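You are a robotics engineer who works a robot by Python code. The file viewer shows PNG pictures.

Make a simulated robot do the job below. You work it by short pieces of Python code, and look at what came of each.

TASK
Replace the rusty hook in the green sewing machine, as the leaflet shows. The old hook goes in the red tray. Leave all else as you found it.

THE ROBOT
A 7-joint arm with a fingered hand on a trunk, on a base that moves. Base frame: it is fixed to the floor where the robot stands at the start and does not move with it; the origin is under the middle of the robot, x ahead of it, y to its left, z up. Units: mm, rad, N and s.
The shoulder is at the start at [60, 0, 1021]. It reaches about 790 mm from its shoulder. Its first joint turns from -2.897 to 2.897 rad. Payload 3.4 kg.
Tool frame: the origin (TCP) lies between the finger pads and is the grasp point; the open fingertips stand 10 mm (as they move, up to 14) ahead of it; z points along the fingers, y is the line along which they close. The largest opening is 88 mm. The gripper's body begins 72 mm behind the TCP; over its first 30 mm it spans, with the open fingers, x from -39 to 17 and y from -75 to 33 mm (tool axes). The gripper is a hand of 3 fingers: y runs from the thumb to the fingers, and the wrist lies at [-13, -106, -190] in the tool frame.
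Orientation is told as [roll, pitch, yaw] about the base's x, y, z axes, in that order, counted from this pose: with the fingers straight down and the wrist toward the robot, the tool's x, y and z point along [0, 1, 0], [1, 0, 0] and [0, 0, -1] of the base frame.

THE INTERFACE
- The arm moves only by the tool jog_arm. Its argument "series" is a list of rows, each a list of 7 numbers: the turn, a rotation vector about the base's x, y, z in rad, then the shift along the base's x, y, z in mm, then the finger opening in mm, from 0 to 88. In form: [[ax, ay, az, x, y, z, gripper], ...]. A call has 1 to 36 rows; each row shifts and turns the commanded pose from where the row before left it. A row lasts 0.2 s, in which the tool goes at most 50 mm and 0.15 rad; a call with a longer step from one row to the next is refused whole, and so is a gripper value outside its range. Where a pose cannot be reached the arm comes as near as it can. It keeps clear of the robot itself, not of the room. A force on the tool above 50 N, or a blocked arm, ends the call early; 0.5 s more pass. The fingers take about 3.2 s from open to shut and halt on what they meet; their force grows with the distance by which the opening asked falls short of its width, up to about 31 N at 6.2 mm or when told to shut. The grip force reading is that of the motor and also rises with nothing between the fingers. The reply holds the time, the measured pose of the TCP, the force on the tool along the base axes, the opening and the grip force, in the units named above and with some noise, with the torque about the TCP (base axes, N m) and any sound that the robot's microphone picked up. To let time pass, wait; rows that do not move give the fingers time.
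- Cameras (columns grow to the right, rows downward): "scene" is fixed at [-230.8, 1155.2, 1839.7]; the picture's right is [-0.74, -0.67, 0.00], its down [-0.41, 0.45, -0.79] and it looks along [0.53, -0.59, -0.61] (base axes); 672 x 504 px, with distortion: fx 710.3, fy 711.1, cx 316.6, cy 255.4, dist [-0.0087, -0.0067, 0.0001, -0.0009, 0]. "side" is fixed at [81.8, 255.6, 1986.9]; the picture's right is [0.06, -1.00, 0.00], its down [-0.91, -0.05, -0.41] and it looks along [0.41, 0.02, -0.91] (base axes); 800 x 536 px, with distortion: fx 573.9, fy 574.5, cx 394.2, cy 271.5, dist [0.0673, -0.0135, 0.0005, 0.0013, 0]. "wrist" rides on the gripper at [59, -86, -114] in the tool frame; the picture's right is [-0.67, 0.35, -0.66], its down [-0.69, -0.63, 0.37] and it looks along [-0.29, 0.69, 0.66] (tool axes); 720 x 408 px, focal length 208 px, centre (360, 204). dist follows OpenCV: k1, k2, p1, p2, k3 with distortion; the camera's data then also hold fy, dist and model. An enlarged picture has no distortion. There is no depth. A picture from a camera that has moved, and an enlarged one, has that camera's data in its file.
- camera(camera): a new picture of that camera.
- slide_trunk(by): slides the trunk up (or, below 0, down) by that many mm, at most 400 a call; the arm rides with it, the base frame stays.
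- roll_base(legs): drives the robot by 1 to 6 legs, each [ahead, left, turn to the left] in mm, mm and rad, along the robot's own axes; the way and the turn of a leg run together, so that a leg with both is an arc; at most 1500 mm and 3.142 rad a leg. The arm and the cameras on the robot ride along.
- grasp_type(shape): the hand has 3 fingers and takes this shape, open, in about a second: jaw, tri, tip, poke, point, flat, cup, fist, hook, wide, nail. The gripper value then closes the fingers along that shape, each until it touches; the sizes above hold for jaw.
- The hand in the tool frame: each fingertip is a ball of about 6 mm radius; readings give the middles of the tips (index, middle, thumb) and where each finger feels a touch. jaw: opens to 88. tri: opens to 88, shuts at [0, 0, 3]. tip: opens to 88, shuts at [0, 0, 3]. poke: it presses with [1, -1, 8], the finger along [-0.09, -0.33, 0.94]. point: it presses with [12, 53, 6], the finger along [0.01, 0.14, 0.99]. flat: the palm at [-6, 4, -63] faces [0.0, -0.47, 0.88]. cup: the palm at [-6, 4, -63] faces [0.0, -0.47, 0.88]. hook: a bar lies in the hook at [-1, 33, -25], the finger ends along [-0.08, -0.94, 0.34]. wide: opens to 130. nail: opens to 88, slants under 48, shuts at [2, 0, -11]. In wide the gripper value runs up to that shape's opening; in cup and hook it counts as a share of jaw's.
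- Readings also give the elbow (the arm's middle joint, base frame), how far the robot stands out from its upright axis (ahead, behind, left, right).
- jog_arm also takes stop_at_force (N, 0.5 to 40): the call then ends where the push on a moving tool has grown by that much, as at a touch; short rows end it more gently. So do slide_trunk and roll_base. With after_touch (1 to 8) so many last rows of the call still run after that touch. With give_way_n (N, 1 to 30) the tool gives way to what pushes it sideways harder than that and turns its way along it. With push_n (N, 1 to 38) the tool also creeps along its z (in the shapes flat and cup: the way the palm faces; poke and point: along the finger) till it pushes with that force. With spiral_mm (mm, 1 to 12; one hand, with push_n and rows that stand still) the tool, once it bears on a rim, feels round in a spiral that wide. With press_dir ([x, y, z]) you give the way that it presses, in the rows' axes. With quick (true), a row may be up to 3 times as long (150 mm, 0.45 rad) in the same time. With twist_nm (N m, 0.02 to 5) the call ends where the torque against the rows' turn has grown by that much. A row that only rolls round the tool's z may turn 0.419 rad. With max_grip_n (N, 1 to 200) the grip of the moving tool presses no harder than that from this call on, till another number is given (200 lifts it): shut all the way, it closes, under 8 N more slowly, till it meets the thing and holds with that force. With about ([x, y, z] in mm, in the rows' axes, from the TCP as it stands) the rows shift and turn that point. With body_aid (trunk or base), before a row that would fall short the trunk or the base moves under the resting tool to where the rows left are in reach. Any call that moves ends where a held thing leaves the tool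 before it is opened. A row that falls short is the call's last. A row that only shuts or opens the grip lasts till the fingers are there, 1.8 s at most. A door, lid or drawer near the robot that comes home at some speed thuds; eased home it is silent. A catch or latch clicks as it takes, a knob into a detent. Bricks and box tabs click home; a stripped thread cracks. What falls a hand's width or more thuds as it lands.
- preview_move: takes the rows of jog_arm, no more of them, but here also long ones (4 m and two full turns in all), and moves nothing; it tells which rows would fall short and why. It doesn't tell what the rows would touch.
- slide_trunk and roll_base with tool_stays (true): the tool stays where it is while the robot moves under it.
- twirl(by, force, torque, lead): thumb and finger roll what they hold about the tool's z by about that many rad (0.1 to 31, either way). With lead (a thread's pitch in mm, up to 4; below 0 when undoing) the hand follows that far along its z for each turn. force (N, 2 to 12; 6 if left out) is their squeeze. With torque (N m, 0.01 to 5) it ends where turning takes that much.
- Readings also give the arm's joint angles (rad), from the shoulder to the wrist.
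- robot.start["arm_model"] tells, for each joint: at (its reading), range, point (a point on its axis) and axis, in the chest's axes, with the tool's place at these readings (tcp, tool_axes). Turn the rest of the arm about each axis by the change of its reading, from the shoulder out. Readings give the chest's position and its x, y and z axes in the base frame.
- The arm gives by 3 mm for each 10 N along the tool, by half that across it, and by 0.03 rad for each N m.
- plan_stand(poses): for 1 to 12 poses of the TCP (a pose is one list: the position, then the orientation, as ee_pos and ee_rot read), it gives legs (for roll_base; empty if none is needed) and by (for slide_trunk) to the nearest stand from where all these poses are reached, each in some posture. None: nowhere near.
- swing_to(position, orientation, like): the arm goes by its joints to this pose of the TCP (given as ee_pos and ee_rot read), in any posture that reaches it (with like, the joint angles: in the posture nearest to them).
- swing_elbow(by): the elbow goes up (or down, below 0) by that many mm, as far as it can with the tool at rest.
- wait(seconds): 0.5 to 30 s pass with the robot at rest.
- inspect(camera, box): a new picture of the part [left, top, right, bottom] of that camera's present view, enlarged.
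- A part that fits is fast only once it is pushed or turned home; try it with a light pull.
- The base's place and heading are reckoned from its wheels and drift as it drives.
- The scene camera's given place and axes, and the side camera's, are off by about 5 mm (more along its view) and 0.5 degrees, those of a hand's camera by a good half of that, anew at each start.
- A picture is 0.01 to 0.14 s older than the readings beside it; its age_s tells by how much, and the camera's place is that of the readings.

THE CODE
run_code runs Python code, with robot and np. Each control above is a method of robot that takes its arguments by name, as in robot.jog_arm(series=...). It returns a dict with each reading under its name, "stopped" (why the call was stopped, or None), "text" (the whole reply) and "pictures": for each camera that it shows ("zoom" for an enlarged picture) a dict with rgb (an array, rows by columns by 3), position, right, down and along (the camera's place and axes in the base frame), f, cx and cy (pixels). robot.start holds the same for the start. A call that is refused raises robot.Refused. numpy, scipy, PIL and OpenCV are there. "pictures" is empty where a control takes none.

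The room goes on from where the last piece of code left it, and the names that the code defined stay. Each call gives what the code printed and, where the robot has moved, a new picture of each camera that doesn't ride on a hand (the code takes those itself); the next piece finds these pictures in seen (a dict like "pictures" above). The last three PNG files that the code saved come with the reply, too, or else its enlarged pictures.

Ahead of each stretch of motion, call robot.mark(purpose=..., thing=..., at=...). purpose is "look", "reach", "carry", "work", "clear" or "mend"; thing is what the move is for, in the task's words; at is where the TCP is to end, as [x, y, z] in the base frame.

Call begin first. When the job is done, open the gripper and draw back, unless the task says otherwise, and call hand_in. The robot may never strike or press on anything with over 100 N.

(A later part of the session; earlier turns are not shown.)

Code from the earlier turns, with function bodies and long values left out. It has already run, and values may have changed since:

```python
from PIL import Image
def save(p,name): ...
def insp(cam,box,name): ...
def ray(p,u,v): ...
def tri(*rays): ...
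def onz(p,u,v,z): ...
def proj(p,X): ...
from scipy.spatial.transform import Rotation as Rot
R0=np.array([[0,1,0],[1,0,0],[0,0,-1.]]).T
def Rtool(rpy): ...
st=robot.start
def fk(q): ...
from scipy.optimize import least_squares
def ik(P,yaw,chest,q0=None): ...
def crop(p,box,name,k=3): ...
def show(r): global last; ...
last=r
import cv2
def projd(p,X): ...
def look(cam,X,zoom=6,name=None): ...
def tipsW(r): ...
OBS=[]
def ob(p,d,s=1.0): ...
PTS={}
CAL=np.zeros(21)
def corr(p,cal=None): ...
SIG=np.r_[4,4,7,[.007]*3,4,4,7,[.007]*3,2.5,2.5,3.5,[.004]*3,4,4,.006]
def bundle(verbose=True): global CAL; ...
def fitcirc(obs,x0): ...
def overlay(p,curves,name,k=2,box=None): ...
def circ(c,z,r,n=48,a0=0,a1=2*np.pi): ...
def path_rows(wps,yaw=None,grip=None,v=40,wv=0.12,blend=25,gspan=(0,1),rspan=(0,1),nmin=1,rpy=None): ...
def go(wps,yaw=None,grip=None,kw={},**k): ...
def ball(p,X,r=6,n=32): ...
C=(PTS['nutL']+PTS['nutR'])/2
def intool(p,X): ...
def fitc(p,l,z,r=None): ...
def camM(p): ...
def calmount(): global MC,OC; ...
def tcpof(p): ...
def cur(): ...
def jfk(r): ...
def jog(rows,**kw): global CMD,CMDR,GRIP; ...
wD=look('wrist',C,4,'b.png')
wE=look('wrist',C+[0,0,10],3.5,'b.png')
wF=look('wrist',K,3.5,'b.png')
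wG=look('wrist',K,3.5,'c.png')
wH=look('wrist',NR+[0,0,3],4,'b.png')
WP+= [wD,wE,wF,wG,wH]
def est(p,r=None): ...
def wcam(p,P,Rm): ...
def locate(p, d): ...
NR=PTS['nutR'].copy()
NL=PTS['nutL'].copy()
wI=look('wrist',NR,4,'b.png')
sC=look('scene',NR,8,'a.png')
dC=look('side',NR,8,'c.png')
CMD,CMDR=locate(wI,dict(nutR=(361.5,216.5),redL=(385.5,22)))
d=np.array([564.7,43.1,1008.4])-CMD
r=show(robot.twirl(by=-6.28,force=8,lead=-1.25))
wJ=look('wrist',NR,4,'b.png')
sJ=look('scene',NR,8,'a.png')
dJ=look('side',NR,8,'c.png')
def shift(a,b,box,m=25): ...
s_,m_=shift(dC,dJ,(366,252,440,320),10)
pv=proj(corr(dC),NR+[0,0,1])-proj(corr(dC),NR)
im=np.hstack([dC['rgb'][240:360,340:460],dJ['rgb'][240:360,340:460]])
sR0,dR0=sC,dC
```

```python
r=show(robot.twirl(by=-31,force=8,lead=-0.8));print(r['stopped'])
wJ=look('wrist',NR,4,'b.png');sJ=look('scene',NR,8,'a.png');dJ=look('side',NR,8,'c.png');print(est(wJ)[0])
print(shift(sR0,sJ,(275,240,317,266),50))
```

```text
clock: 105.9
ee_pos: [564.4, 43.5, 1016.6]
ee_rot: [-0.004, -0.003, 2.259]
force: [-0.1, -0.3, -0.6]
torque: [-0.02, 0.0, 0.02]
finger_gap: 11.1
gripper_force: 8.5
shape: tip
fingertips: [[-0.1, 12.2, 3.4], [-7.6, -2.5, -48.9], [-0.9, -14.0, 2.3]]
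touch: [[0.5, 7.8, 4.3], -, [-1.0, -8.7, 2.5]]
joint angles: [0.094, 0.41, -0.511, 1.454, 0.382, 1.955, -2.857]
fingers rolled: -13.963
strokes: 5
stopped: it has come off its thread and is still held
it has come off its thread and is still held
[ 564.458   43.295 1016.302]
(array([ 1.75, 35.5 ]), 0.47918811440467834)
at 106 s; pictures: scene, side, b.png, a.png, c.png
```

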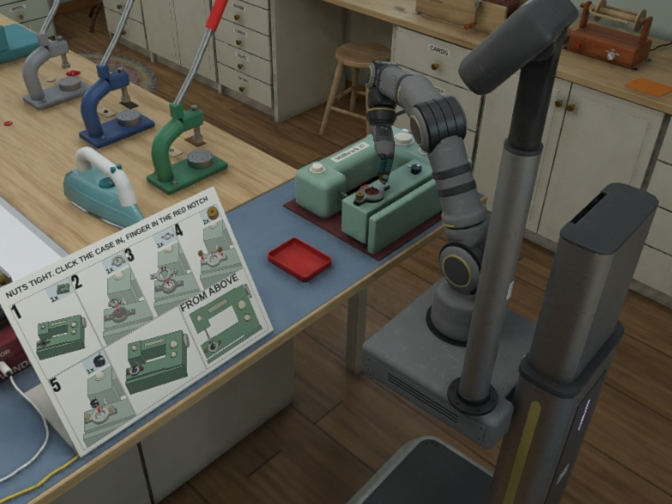

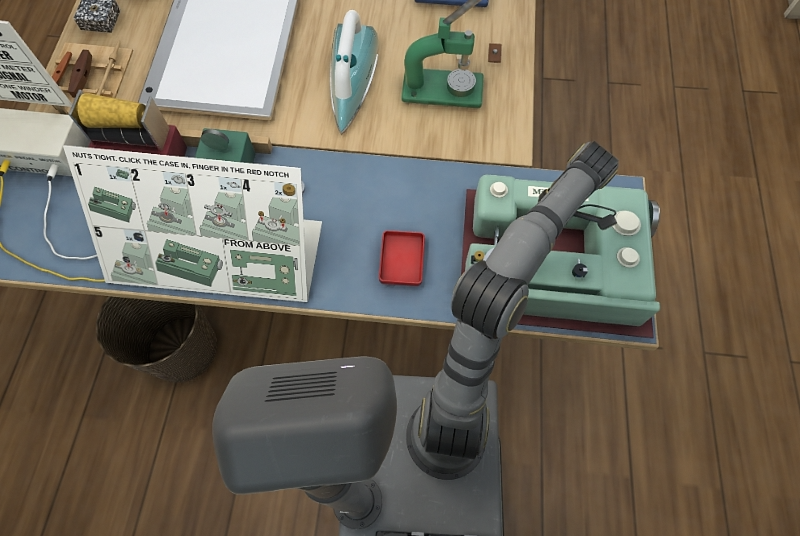

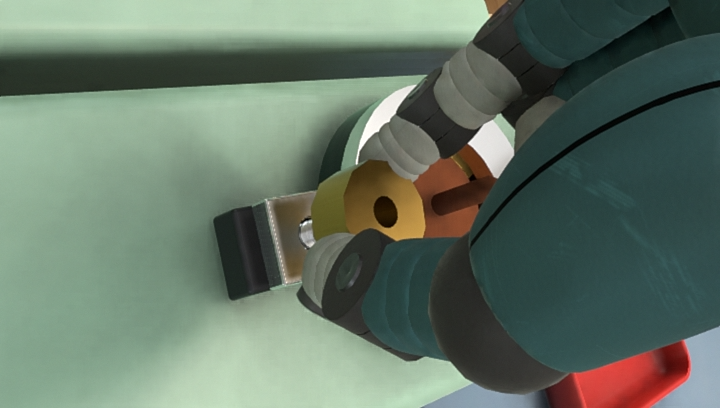

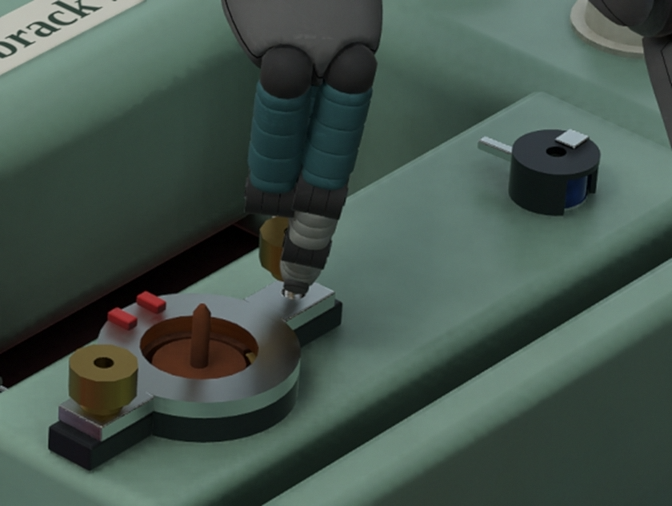

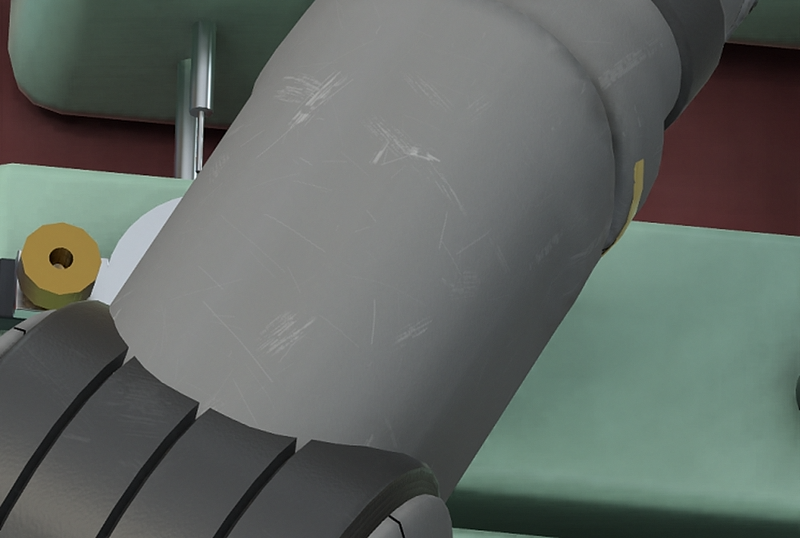

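```python
def inhand(p,u,v,axis=1,val=-0.4):
    P,Rt=tcpof(p);o,d=ray(corr(p),u,v);o=Rt.T@(o-P);d=Rt.T@d
    return o+d*(val-o[axis])/d[axis]
print(inhand(wJ,385,211.5))
CMD,CMDR=est(wJ);CMDR=Rot.from_euler('xyz',[0,0.001,CMDR.as_euler('xyz')[2]]);GRIP=5
robot.mark(purpose='carry',thing='right nut',at=[573,-21,996.5])
rows=path_rows([[564.5,43,1032],[573,-21,1030],[573,-21,1001]],50,5,v=30,blend=12,rspan=(0.08,0.9),wv=0.135)
rows+=[[0,0,0,0,0,-d,5] for d in (2,1.2,0.6,0,0,0)]
jog(rows,max_grip_n=8)
K=np.array([573,-21,995.])
wK=look('wrist',K,4,'b.png');sK=look('scene',K+[0,20,0],8,'a.png');print(est(wK)[0])
```

```text
[-0.445 -0.4    0.019]
clock: 110.7
ee_pos: [573.2, -22.8, 998.5]
ee_rot: [-0.01, -0.012, 0.876]
force: [0.0, -0.3, 0.4]
mean force: [0.47, -0.21, -0.44]
torque: [0.02, 0.03, 0.0]
finger_gap: 12.7
gripper_force: 7.7
shape: tip
fingertips: [[0.4, 10.5, 4.1], [-7.6, -2.5, -48.9], [0.9, -13.9, 2.6]]
touch: [[0.6, 7.9, 3.0], -, [0.5, -9.1, 2.3]]
joint angles: [0.262, 0.22, -0.639, 1.772, 0.787, 1.407, -1.991]
joints allow a turn about the tool's z of: [4.363, -1.571]
CMD [573.  -21.  997.2] [0.0, 0.0, 0.8727] fk-cmd [ 1.34 -0.58  1.51] [-0.0085, -0.0101, 0.8746] stopped None
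[573.467 -22.536 998.401]
at 111 s; pictures: scene, side, b.png, a.png
```

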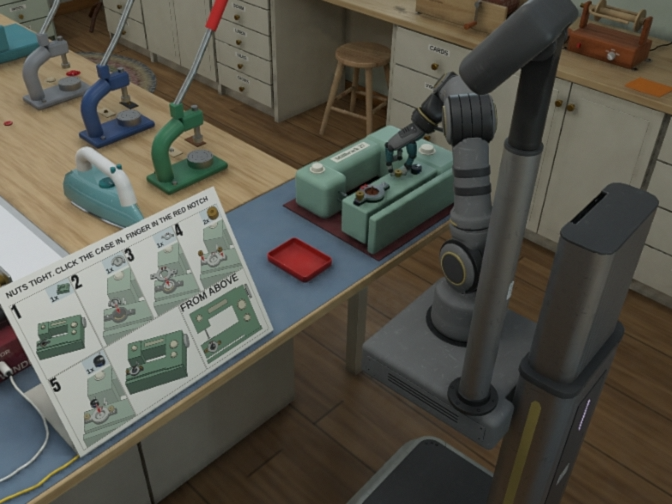

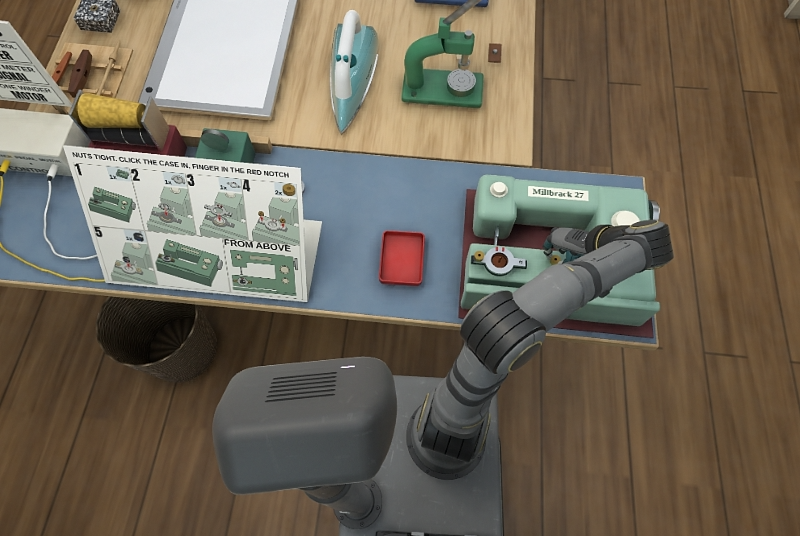

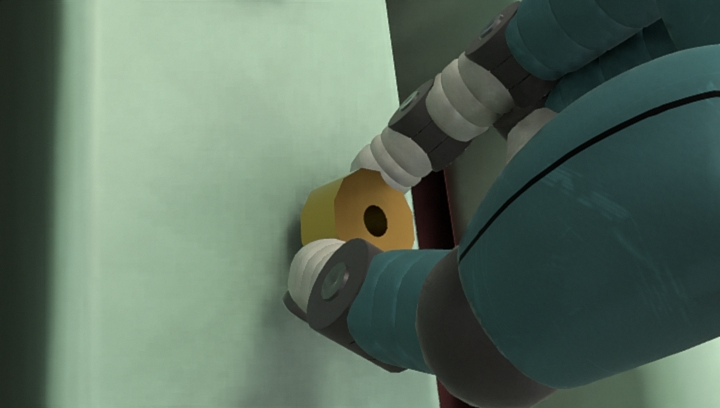

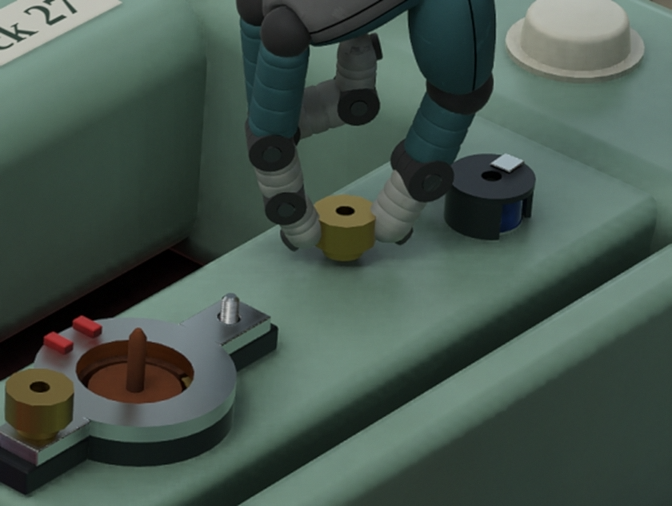

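```python
print(tri(ray(corr(sK),345,210),ray(corr(wK),375,221)))
jog([[0.003,0.004,0,0,0,-1.0,5],[0.003,0.003,0,0,0,-0.8,5],[0,0,0,0,0,-0.6,5],[0,0,0,0,0,0,5],[0,0,0,0,0,0,5],[0,0,0,0,0,0,5]],stop_at_force=3)
wK=look('wrist',K,4,'b.png');sK=look('scene',K+[0,20,0],8,'a.png');print(est(wK)[0])
```

```text
(array([573.074, -22.626, 998.775]), [0.4107122263825255, 0.4107122263825936])
clock: 112.1
ee_pos: [573.7, -22.1, 994.8]
ee_rot: [-0.002, -0.009, 0.876]
force: [0.7, -0.3, 0.5]
mean force: [0.09, 0.07, 0.72]
torque: [0.04, 0.03, 0.01]
finger_gap: 12.7
gripper_force: 7.4
shape: tip
fingertips: [[0.4, 10.5, 4.1], [-7.6, -2.5, -48.9], [0.9, -13.9, 2.6]]
touch: [[0.4, 8.1, 4.2], -, [1.3, -8.9, 2.0]]
joint angles: [0.265, 0.23, -0.639, 1.77, 0.791, 1.412, -1.993]
joints allow a turn about the tool's z of: [4.363, -1.571]
CMD [573.  -21.  994.8] [0.0092, -0.0001, 0.8727] fk-cmd [ 1.01 -0.66  1.54] [0.0, -0.0112, 0.8746] stopped None
[574.107 -22.396 995.305]
at 112 s; pictures: scene, side, b.png, a.png
```

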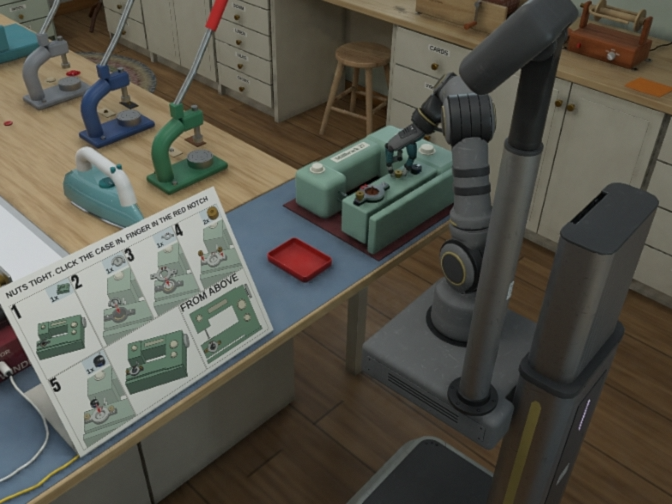

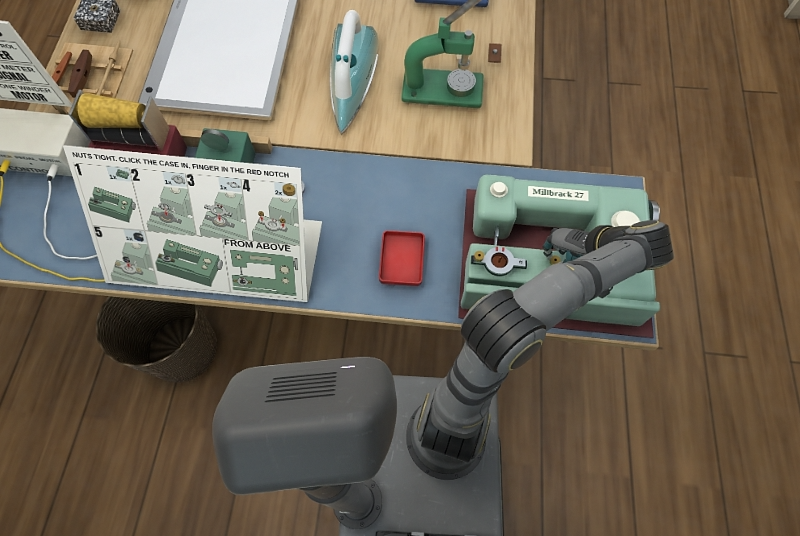

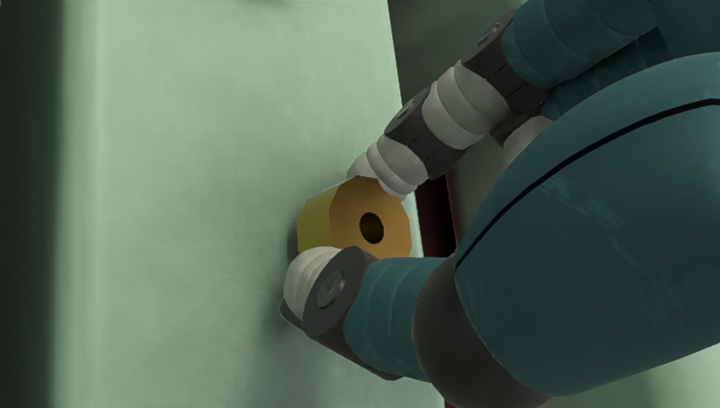

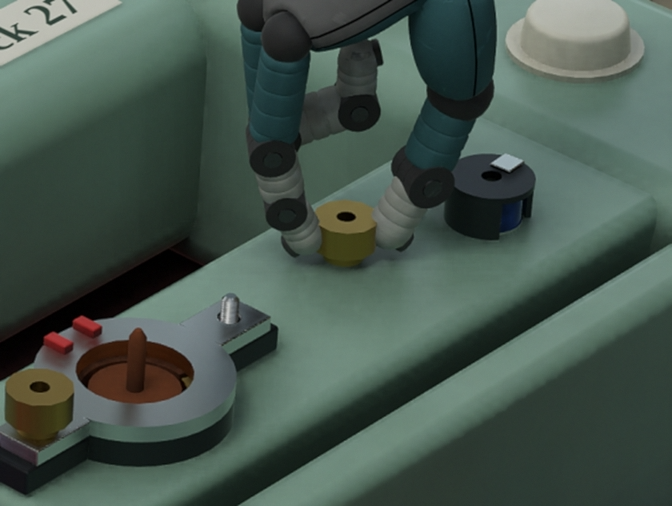

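```python
CMD=np.array([573.8,-22.2,995.6]);CMDR=Rot.from_euler('xyz',[0.0,-0.007,0.875])
robot.mark(purpose='clear',thing='right nut',at=[573.8,-22.2,1025])
jog([[0,0,0,0,0,0,28],[0,0,0,0,0,0,28]])
wK2=look('wrist',K,4)
robot.mark(purpose='reach',thing='left nut',at=[NL[0],NL[1],1008])
go([[573.8,-22.2,1036],[NL[0],NL[1]+0.4,1036],[NL[0],NL[1]+0.4,1021]],50,28,v=35,blend=15)
wL=look('wrist',NL+[0,0,3],4,'b.png');sL=look('scene',[560,30,1000],4.5,'a.png');dL=look('side',[565,40,1000],5,'c.png');print(est(wL)[0],proj(corr(wL),NL))
```

```text
clock: 113.8
ee_pos: [574.1, -21.5, 995.4]
ee_rot: [-0.002, -0.009, 0.876]
force: [0.2, -0.7, -0.3]
mean force: [0.06, -0.08, 0.17]
torque: [-0.02, 0.02, 0.03]
finger_gap: 27.1
gripper_force: 0.1
shape: tip
fingertips: [[0.8, 20.0, 4.1], [-7.9, -2.8, -40.1], [1.1, -22.1, 3.4]]
joint angles: [0.265, 0.23, -0.637, 1.77, 0.791, 1.41, -1.993]
joints allow a turn about the tool's z of: [4.363, -1.571]
CMD [573.8 -22.2 995.6] [-0.0, -0.007, 0.875] fk-cmd [0.9  0.82 0.53] [-0.0011, -0.0108, 0.8755] stopped None
clock: 115.9
ee_pos: [568.7, 124.7, 1022.6]
ee_rot: [-0.002, -0.002, 0.875]
force: [-0.2, -0.3, 0.8]
torque: [0.0, 0.02, -0.04]
finger_gap: 27.1
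gripper_force: 0.1
shape: tip
fingertips: [[0.8, 20.0, 4.1], [-7.9, -2.8, -40.1], [1.1, -22.1, 3.4]]
joint angles: [0.037, -0.208, -0.405, 2.101, 0.607, 1.124, -1.548]
joints allow a turn about the tool's z of: [1.222, -1.92]
CMD [ 568.96  122.95 1021.  ] [0.0, 0.0, 0.8727] fk-cmd [0.34 2.06 1.87] [-0.0012, -0.0016, 0.8739] stopped None
[ 568.848  124.584 1022.399] [352.26  221.339]
at 116 s; pictures: scene, side, b.png, a.png, c.png
```

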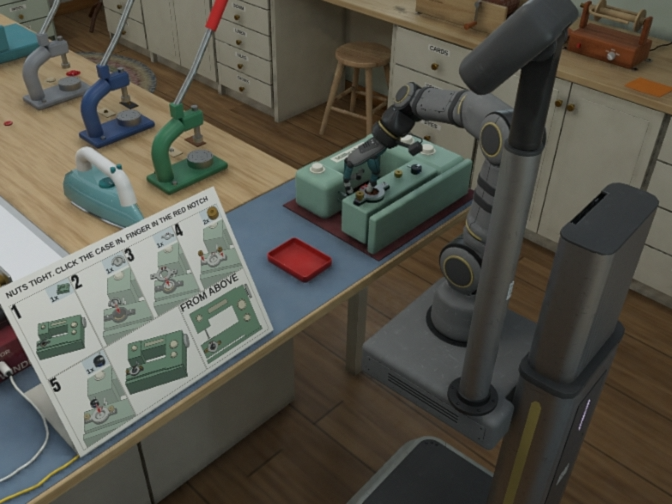

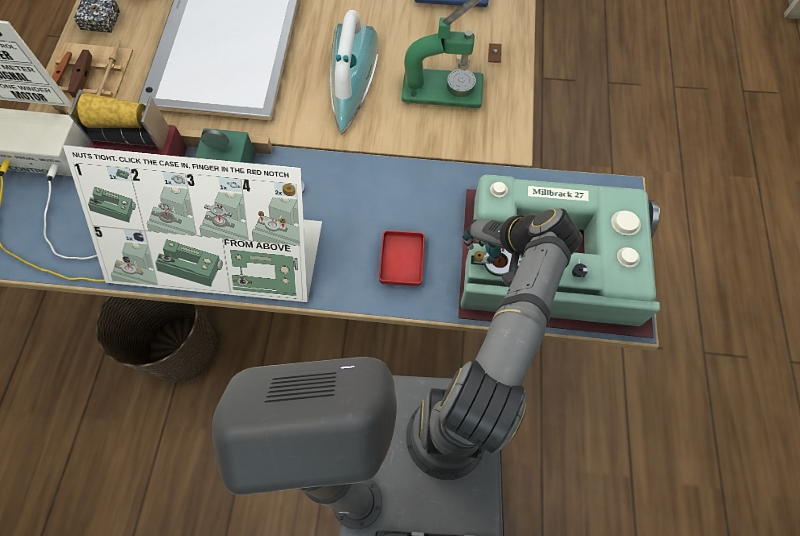

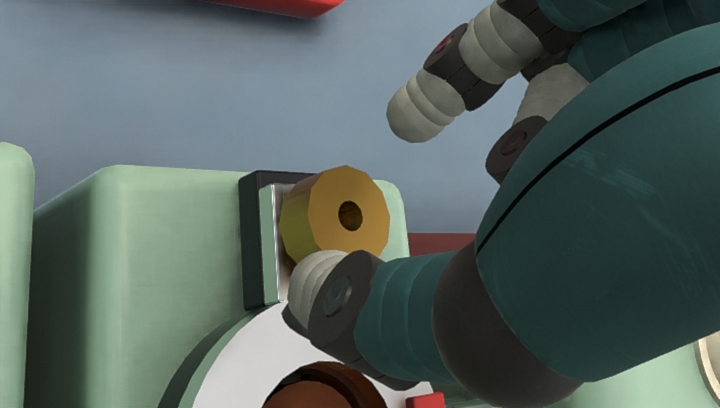

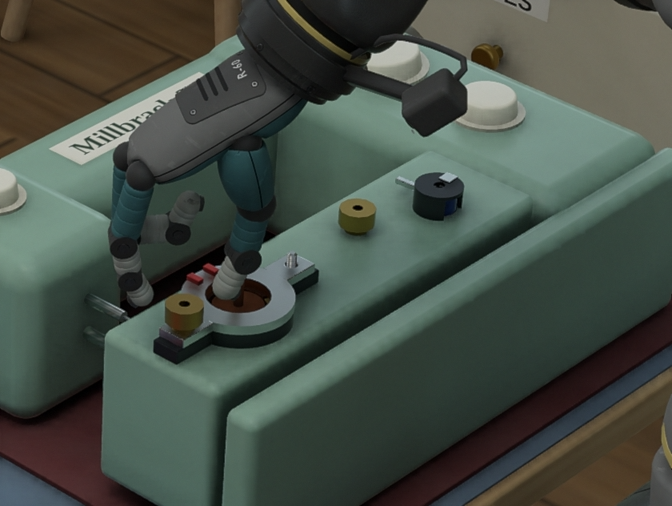

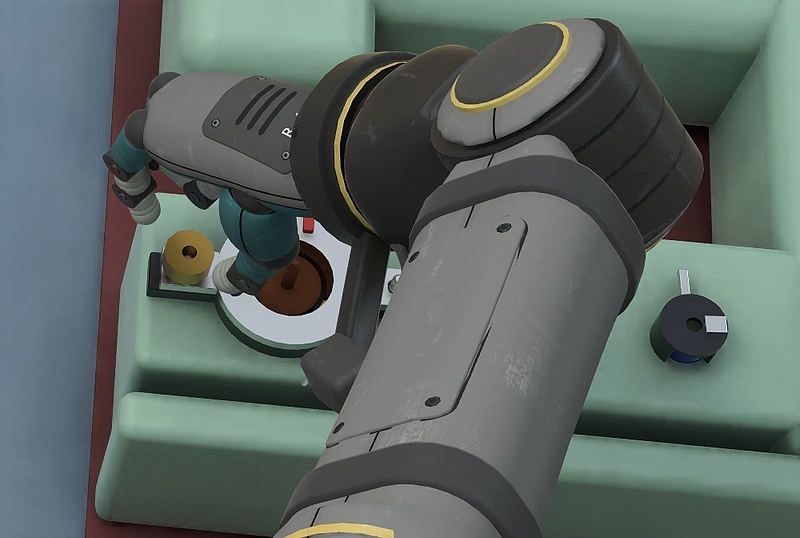

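```python
P_,R_=locate(wL,dict(nutL=(350.5,215.5)));print(P_)
CMD=P_;CMDR=Rot.from_euler('xyz',[-0.001,-0.001,0.874])
go([[NL[0]+0.2,NL[1]+0.3,1008.0]],65,24,v=8)
wM=look('wrist',NL,4,'b.png');sL0=look('scene',NL,8,'a.png');dL0=look('side',NL,8,'c.png');print(est(wM)[0],proj(corr(wM),NL))
```

```text
est [ 568.848  124.584 1022.399] corr [ 0.068 -0.652 -0.068] res 0.9
[ 568.915  123.932 1022.331]
clock: 116.8
ee_pos: [568.8, 121.7, 1008.2]
ee_rot: [-0.004, -0.005, 1.126]
force: [-0.6, 0.7, 0.6]
torque: [-0.01, -0.01, -0.02]
finger_gap: 21.8
gripper_force: 0.2
shape: tip
fingertips: [[0.3, 17.2, 4.4], [-7.9, -2.8, -40.1], [0.5, -17.5, 2.7]]
touch: [-, -, [3.0, -21.5, 10.6]]
joint angles: [0.017, -0.079, -0.456, 2.032, 0.649, 1.264, -1.82]
joints allow a turn about the tool's z of: [1.571, -1.745]
CMD [ 569.16  122.85 1008.  ] [0.0, 0.0, 1.1345] fk-cmd [ 0.3   0.58 -0.16] [-0.0024, -0.0029, 1.1252] stopped None
[ 569.42   122.403 1007.482] [362.166 216.932]
at 117 s; pictures: scene, side, b.png, a.png, c.png
```

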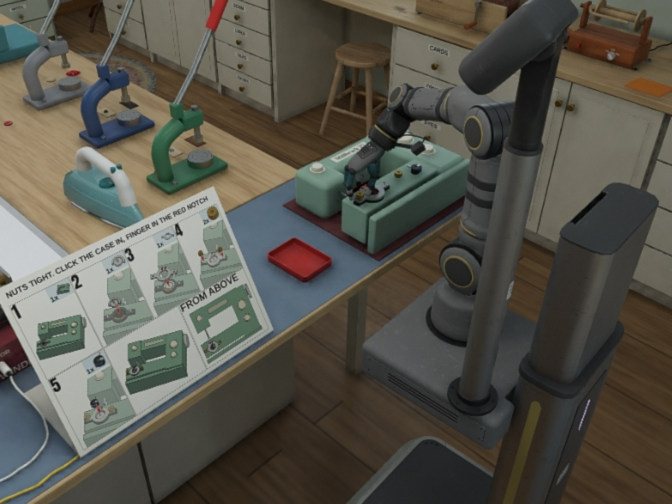

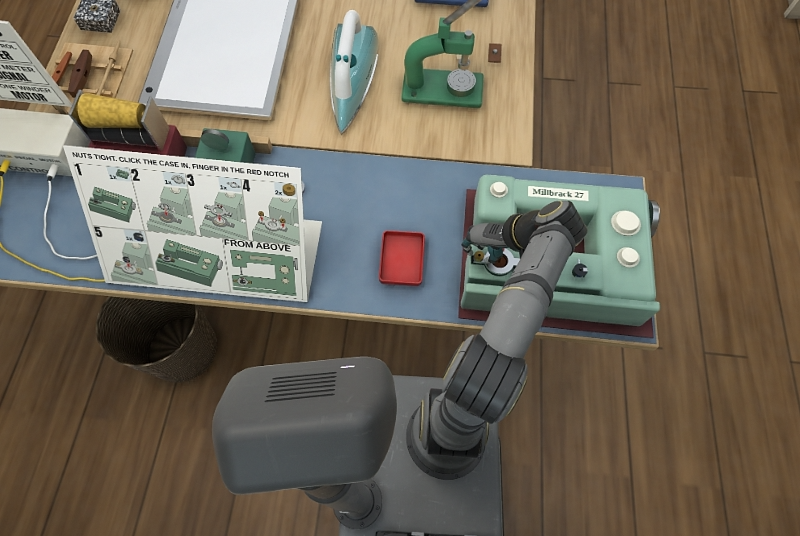

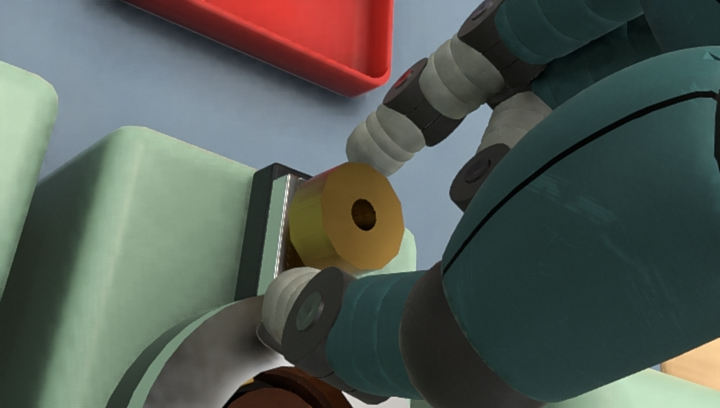

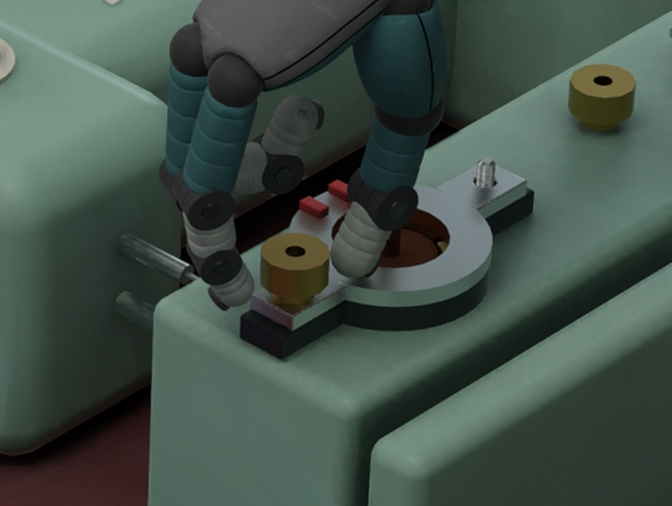

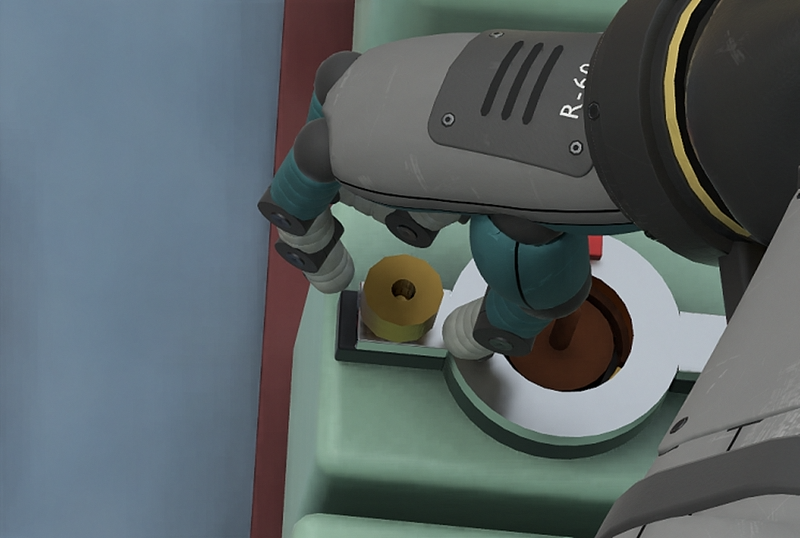

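```python
robot.mark(purpose='work',thing='left nut',at=[NL[0],NL[1],1016])
jog([[0,0,0,0,0.3,1.2,24]])
r=show(robot.twirl(by=-31,force=8,lead=-0.8));print(r['stopped'])
wN=look('wrist',NL,4,'b.png');sN=look('scene',NL,8,'a.png');print(est(wN)[0])
```

```text
clock: 117.4
ee_pos: [569.8, 123.8, 1009.2]
ee_rot: [-0.004, -0.003, 1.124]
force: [0.2, -0.9, 0.8]
torque: [-0.02, -0.03, 0.02]
finger_gap: 21.7
gripper_force: 0.0
shape: tip
fingertips: [[0.3, 17.2, 4.4], [-7.9, -2.8, -40.1], [0.5, -17.5, 2.7]]
joint angles: [0.017, -0.082, -0.452, 2.032, 0.648, 1.264, -1.815]
joints allow a turn about the tool's z of: [1.571, -1.745]
CMD [ 569.16  123.15 1009.2 ] [0.0, 0.0, 1.1345] fk-cmd [ 0.2   1.49 -0.38] [-0.0024, -0.003, 1.1256] stopped None
clock: 179.0
ee_pos: [569.3, 123.1, 1010.1]
ee_rot: [-0.02, -0.002, 2.517]
force: [-0.1, -0.3, -1.0]
mean force: [-0.23, -0.18, -0.38]
torque: [0.02, 0.02, 0.02]
finger_gap: 16.8
gripper_force: 0.1
shape: tip
fingertips: [[0.1, 15.2, 4.3], [-6.8, -3.4, -43.1], [-0.3, -16.7, 3.2]]
joint angles: [0.037, 0.314, -0.257, 1.564, 0.3, 1.887, -2.822]
fingers rolled: -10.821
strokes: 7
None
[ 568.942  123.837 1010.4  ]
at 179 s; pictures: scene, side, b.png, a.png
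```

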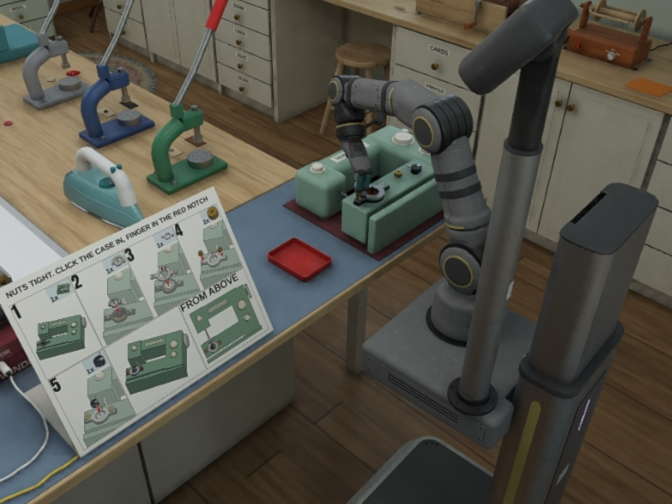

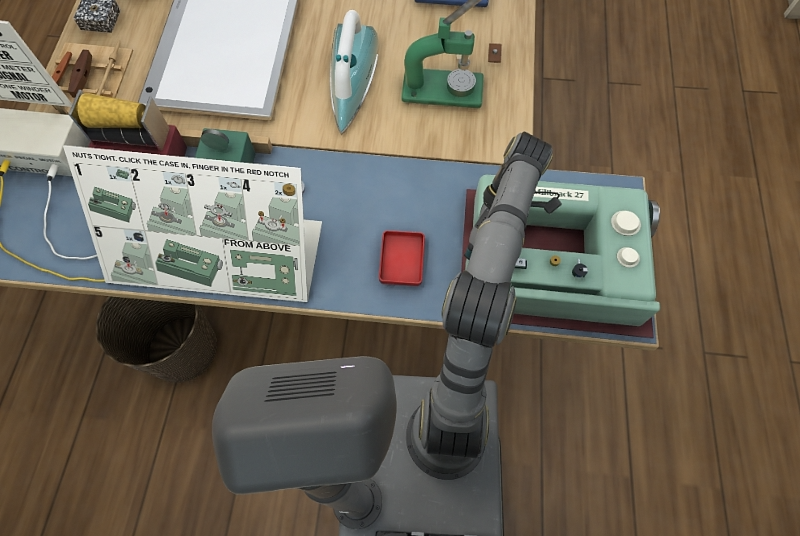

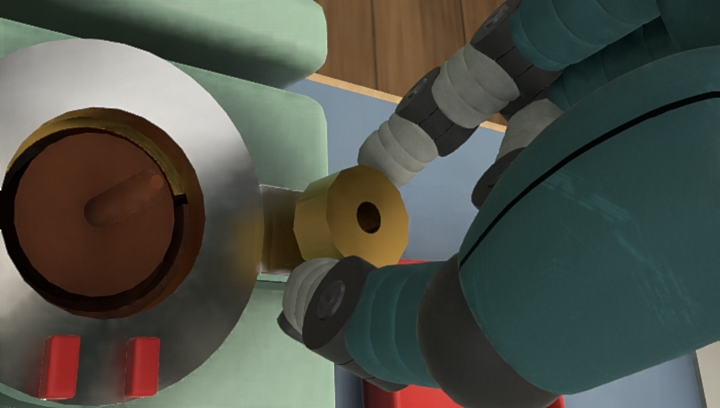

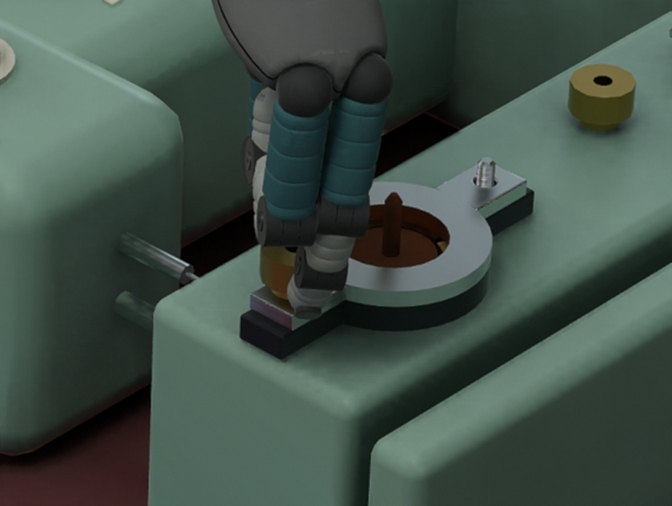

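```python
wHook0=look('wrist',C+[0,0,-18],5,'c.png')
r=show(robot.twirl(by=-18,force=8,lead=-0.8));print(r['stopped'])
wN2=look('wrist',NL,4,'b.png');sN=look('scene',NL,8,'a.png');print(est(wN2)[0])
```

```text
clock: 247.3
ee_pos: [570.6, 120.5, 1012.7]
ee_rot: [-0.019, -0.015, 2.522]
force: [-0.7, 0.1, 1.0]
mean force: [-0.18, -0.59, 0.17]
torque: [0.02, 0.02, -0.02]
finger_gap: 17.5
gripper_force: 0.1
shape: tip
fingertips: [[0.0, 15.7, 2.9], [-6.5, -1.4, -49.5], [0.3, -13.1, 3.0]]
touch: [[1.2, 10.8, 2.7], -, [0.0, -7.3, 2.2]]
joint angles: [0.084, 0.33, -0.209, 1.536, 0.293, 1.908, -2.817]
fingers rolled: -11.519
strokes: 8
None
[ 570.313  121.134 1013.119]
at 247 s; pictures: scene, side, c.png, b.png, a.png
```

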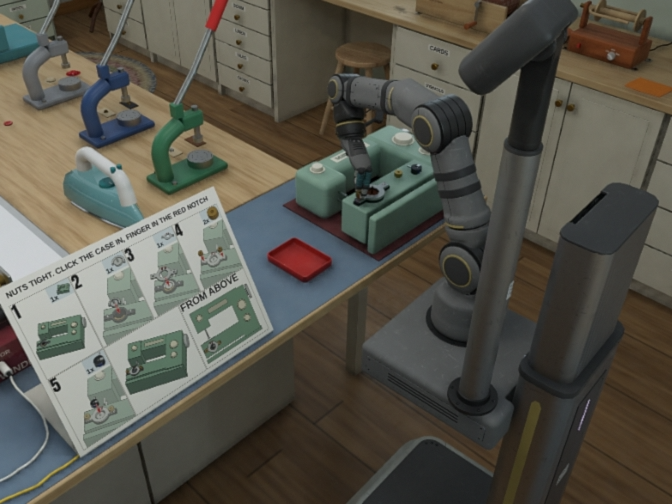

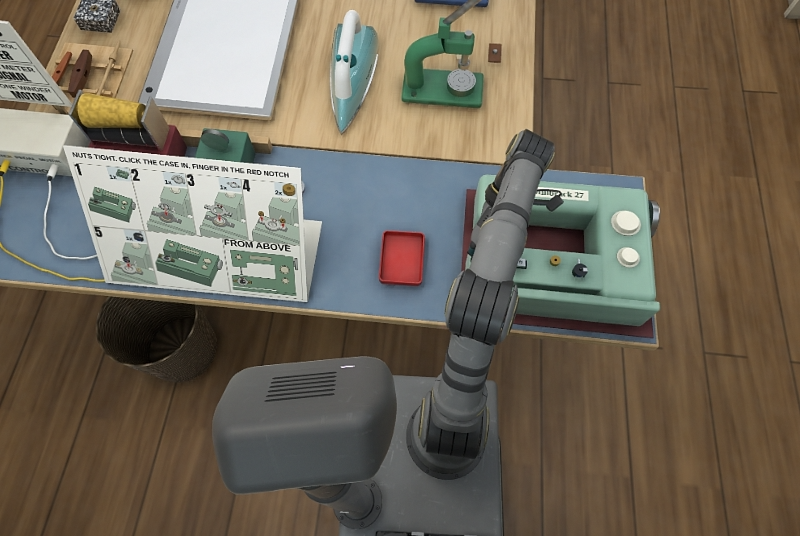

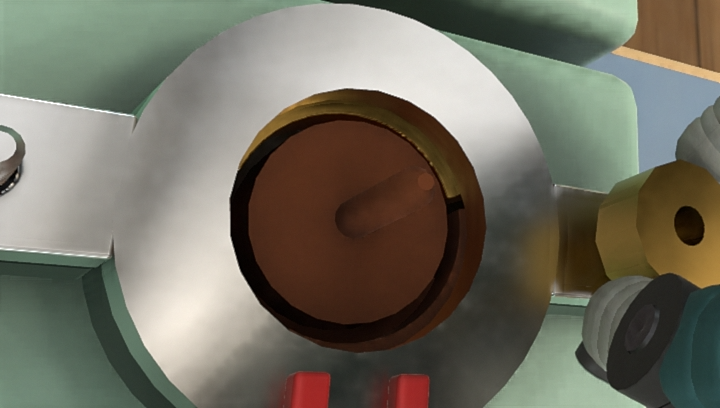

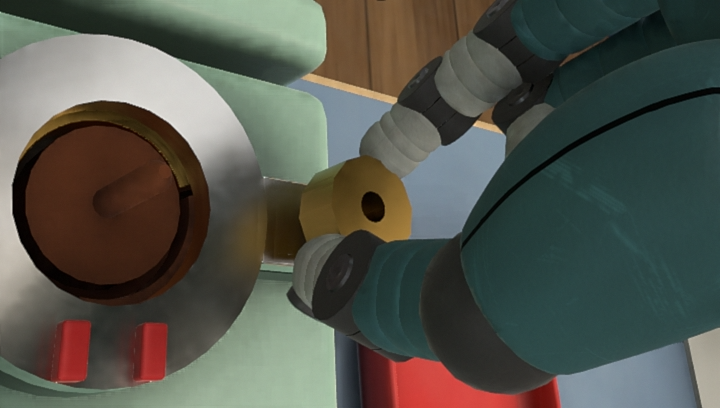

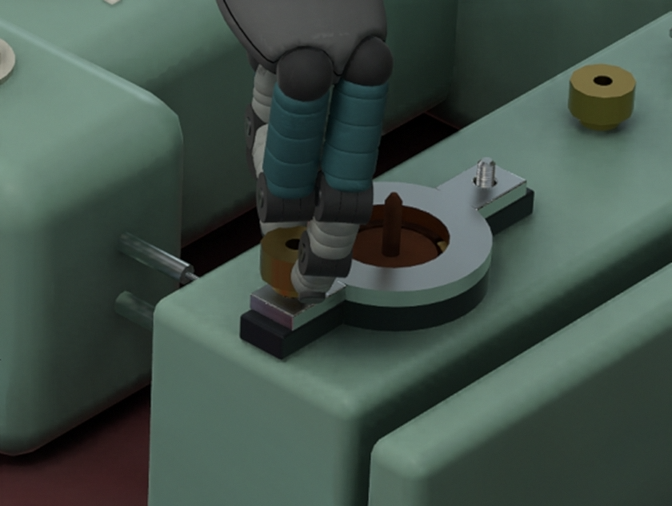

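```python
print(tri(ray(corr(sN),295.5,243.5),(np.array([NL[0],NL[1],0]),np.array([0,0,1.]))))
P_,R_=locate(wN2,dict(redL=(154,351),redR=(74,350)));print(P_,R_.as_euler('xyz'))
CMD,CMDR=P_,R_;GRIP=18
jog([[0,0,0,0,0,0,26]])
rows=path_rows([[NL[0],NL[1]+0.3,1010.6]],10,26,wv=0.14)
print(robot.preview_move(series=rows)['text'])
jog(rows)
wO=look('wrist',NL,4,'b.png');sO=look('scene',NL,8,'a.png');print(est(wO)[0],proj(corr(wO),NL+[0,0,2.4]))
```

```text
(array([ 568.969,  122.555, 1011.484]), [0.010225729886354118, 0.010225729886120824])
est [ 570.313  121.134 1013.119] corr [ 0.655  0.058 -0.075] res 1.0
[ 570.969  121.192 1013.044] [-0.017 -0.015  2.521]
clock: 248.3
ee_pos: [570.6, 120.6, 1012.6]
ee_rot: [-0.019, -0.015, 2.522]
force: [-0.2, 0.8, -1.2]
mean force: [0.0, -0.19, 0.02]
torque: [0.02, 0.0, 0.01]
finger_gap: 26.3
gripper_force: 0.2
shape: tip
fingertips: [[-0.3, 19.3, 3.7], [-6.8, -3.5, -43.1], [0.3, -18.8, 3.0]]
joint angles: [0.084, 0.33, -0.209, 1.536, 0.293, 1.908, -2.817]
joints allow a turn about the tool's z of: [2.793, -0.349]
CMD [ 570.97  121.19 1013.04] [-0.0173, -0.0153, 2.5214] fk-cmd [-0.09  0.48  0.46] [-0.0162, -0.0167, 2.522] stopped None
every row is in reach
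fingertips at the last pose, as now bent (base frame): [[587.0, 126.0, 1008.0], [566.0, 115.0, 1054.0], [549.0, 119.0, 1008.0]]
clock: 253.3
ee_pos: [568.1, 122.7, 1011.5]
ee_rot: [0.002, -0.003, 0.179]
force: [1.1, 0.7, 0.1]
torque: [0.0, 0.0, 0.01]
finger_gap: 26.5
gripper_force: 0.1
shape: tip
fingertips: [[-0.3, 19.3, 3.7], [-6.4, -3.0, -39.8], [0.3, -18.8, 3.0]]
joint angles: [0.319, -0.436, -0.03, 2.346, 0.466, 0.707, -0.799]
joints allow a turn about the tool's z of: [0.349, -2.618]
CMD [ 568.96  122.85 1010.6 ] [-0.0, 0.0, 0.1745] fk-cmd [-0.19  1.46  1.34] [0.0021, -0.0034, 0.1802] stopped None
[ 568.59   123.126 1011.649] [371.846 216.622]
at 253 s; pictures: scene, side, b.png, a.png
```

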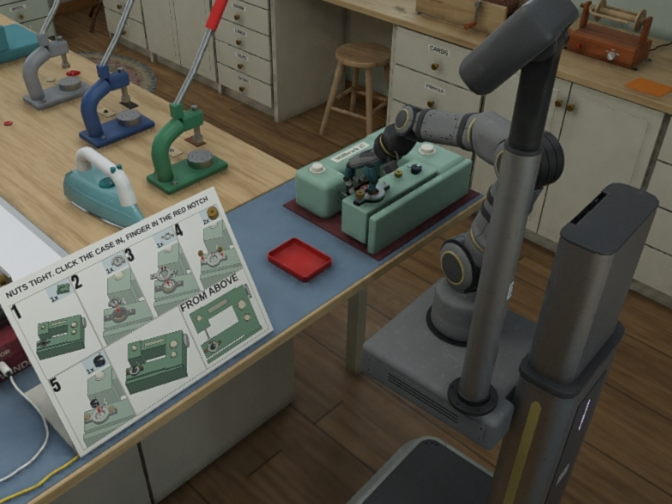

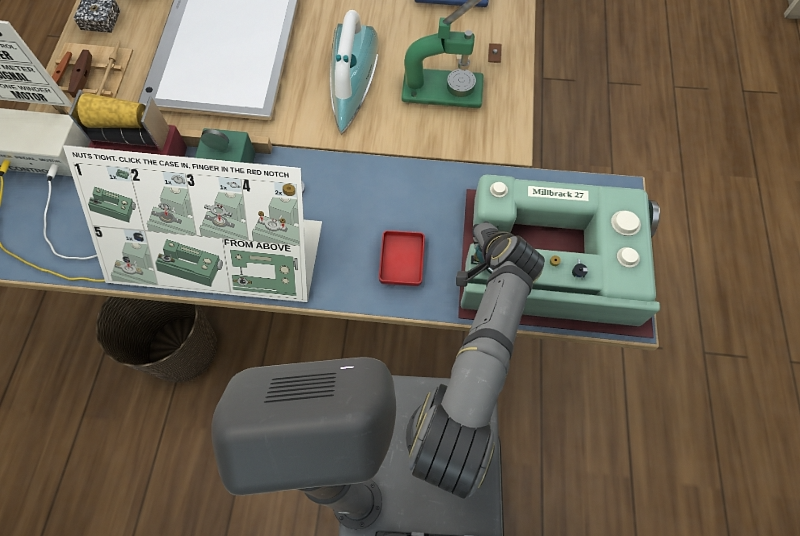

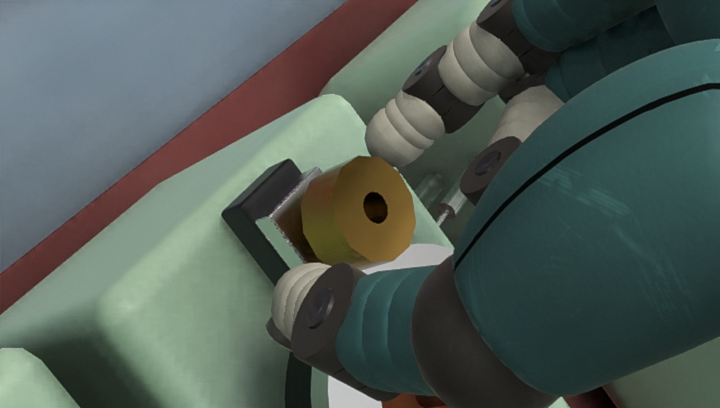

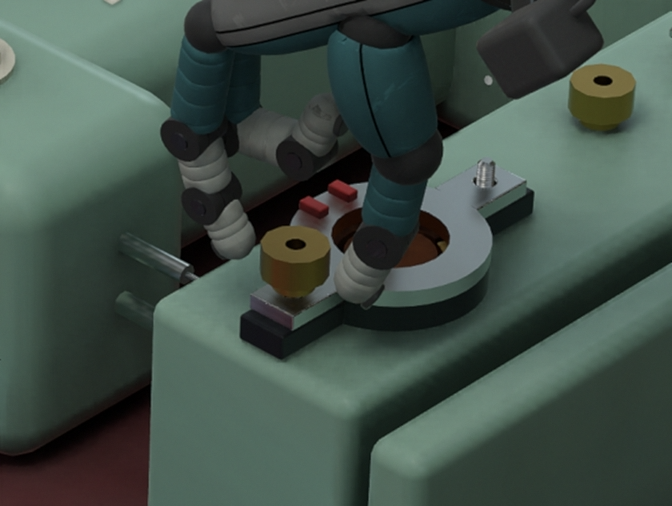

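```python
def darkc(p,u,v,r=22):
    x0,y0=max(int(u-r),0),max(int(v-r),0);g=p['rgb'][y0:int(v+r)+1,x0:int(u+r)+1].astype(float).sum(2)
    m=(g<0.62*np.median(np.r_[g[0],g[-1],g[:,0],g[:,-1]])).astype(np.uint8)
    n,lab,stt,cen=cv2.connectedComponentsWithStats(m);i=1+np.argmax(stt[1:,4]/(1+np.linalg.norm(cen[1:]-[u-x0,v-y0],axis=1)))
    h=cv2.convexHull(np.argwhere(lab==i)[:,::-1].astype(np.float32));M=cv2.moments(h)
    return (round(M['m10']/M['m00']+x0,2),round(M['m01']/M['m00']+y0,2))
for p,uv in [(wO,(375,207)),(wN2,(373,206)),(wM,(363,214)),(wL,(350,215)),(wI,(361,216)),(wH,(344,220))]: print(uv,darkc(p,*uv))
print(darkc(sO,295.5,243.5,13),darkc(sL0,295,251,13),darkc(dL0,403,290,18),proj(corr(sL0),NL),proj(corr(dL0),NL))
ob(wO,dict(nutL2=darkc(wO,375,207)),1.2);ob(wN2,dict(nutL2=darkc(wN2,373,206),redL=(154,351),redR=(74,350)),1.5);ob(sO,dict(nutL2=darkc(sO,295.5,243.5,13)),0.7)
ob(wM,dict(nutL=darkc(wM,363,214)),1.2);ob(wL,dict(nutL=darkc(wL,350,215)),1.2);ob(wI,dict(nutR=darkc(wI,361,216),redL=(385.5,22)),1.2)
ob(wN,dict(redL=(146,366),redR=(63.5,366)),1.5)
ob(sL0,dict(nutL=darkc(sL0,295,251,13)),0.7);ob(sR0,dict(nutR=darkc(sR0,296,252,13)),0.7)
PTS['nutL2']=NL+[0,0,2.5]
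import inspect as _i
WP+=[wI,wJ,wK,wL,wM,wN,wN2,wO];calmount();print(OC)
def bundle(verbose=True):
    global CAL
    names=sorted({o[1] for o in OBS if not o[1].startswith('tip')})
    for n in names:
        if n not in PTS: PTS[n]=tri(*[ray(corr(o[0]),o[2],o[3]) for o in OBS if o[1]==n])[0]
    wp=[];base={}
    for o in OBS:
        p=o[0]
        if id(p) in base: continue
        base[id(p)]=p
        if p['cam']=='wrist':
            wp.append(id(p));Pc,Rc=tcpof(p)
            base[id(p)]=wcam(p,(Pc+p['ee_pos'])/2,Rot.concatenate([Rot.from_matrix(Rc@R0.T),Rot.from_euler('xyz',p['ee_rot'])]).mean())
    N=len(names)
    def res(x):
        cal=x[:21];out=[cal/SIG];dw=x[21+3*N:].reshape(-1,6);out.append((dw/np.r_[[.35]*3,[.001]*3]).ravel());cache={}
        for p,n,u,v,s in OBS:
            if id(p) not in cache:
                c=cal.copy()
                if id(p) in wp: c[12:18]+=dw[wp.index(id(p))]
                cache[id(p)]=corr(base[id(p)],c)
            if n.startswith('tip'):
                X=p['ee_pos']+Rtool(p['ee_rot'])@p['tips'][int(n[3])]
                if p.get('old'): X=Rot.from_rotvec([0,0,cal[20]]).apply(X)+[cal[18],cal[19],0]
            else: k=names.index(n);X=x[21+3*k:24+3*k]
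            out.append((proj(cache[id(p)],X)-[u,v])/s)
        return np.concatenate(out)
    x0=np.r_[CAL,np.concatenate([PTS[n] for n in names]),np.zeros(6*len(wp))]
    s=least_squares(res,x0,x_scale='jac');CAL=s.x[:21];cov=np.linalg.inv(s.jac.T@s.jac);sg=np.sqrt(np.diag(cov))
    for k,n in enumerate(names):
        PTS[n]=s.x[21+3*k:24+3*k]
        if verbose: print(n,PTS[n].round(1),sg[21+3*k:24+3*k].round(1))
    if verbose:
        for i,d in zip(wp,s.x[21+3*N:].reshape(-1,6)): print(np.degrees(base[i]['ee_rot'][2]).round(),(camM(base[i])@d[:3]).round(2))
    print('cal/sig',(CAL/SIG).round(1));rr=s.fun[21+6*len(wp):].reshape(-1,2);print('rms',np.sqrt((rr**2).mean()),[(OBS[i][0]['cam'],OBS[i][1],rr[i].round(1)) for i in range(len(OBS)) if abs(rr[i]).max()>2])
bundle()
```

```text
(375, 207) (375.02, 207.21)
(373, 206) (372.56, 206.2)
(363, 214) (363.29, 214.25)
(350, 215) (349.86, 215.38)
(361, 216) (360.96, 216.67)
(344, 220) (343.73, 220.29)
(295.04, 243.91) (294.97, 251.0) (403.01, 289.29) [295.142 250.902] [403.201 288.632]
[  59.018  -85.67  -113.783]
botR [503.5 461.1 881.3] [1.8 1.5 2.9]
latch [ 566.3   74.5 1006.8] [0.3 0.2 0.5]
matFar [797.1 133.  880.2] [1.9 1.4 2.2]
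matNear [486.4 148.3 882.4] [1.1 1.1 1.7]
nutL [ 568.9  122.6 1009.1] [0.3 0.2 0.5]
nutL2 [ 569.   122.6 1011.4] [0.3 0.3 0.6]
nutR [ 564.7   42.6 1009.6] [0.3 0.2 0.5]
redL [590.2  87.4 998.9] [0.3 0.2 0.5]
redR [589.6  75.4 999.1] [0.3 0.2 0.5]
topR [ 654.6  453.9 1143.6] [2.  1.4 2.3]
0.0 [-0.03 -0.04  0.12]
-0.0 [-0.02 -0.05 -0.08]
60.0 [-0.1   0.1  -0.02]
60.0 [-0.13  0.19 -0.01]
55.0 [0.19 0.23 0.13]
60.0 [-0.02  0.16 -0.01]
55.0 [ 0.09 -0.11  0.  ]
50.0 [0.02 0.06 0.09]
10.0 [-0.33 -0.05 -0.26]
144.0 [0.27 0.07 0.01]
65.0 [-0.13  0.22 -0.01]
50.0 [ 0.11 -0.3   0.03]
50.0 [ 0.09 -0.22  0.02]
144.0 [-0.27 -0.14 -0.04]
cal/sig [ 0.1 -0.3 -0.4 -0.2  0.9 -0.1 -0.1 -0.2 -0.4  0.6 -0.   0.1 -0.5 -0.3  1.3 -0.2  0.9  0.2  0.3  0.1 -0. ]
rms 0.45757697469184316 []
at 253 s; pictures: none, as the robot has not moved
```

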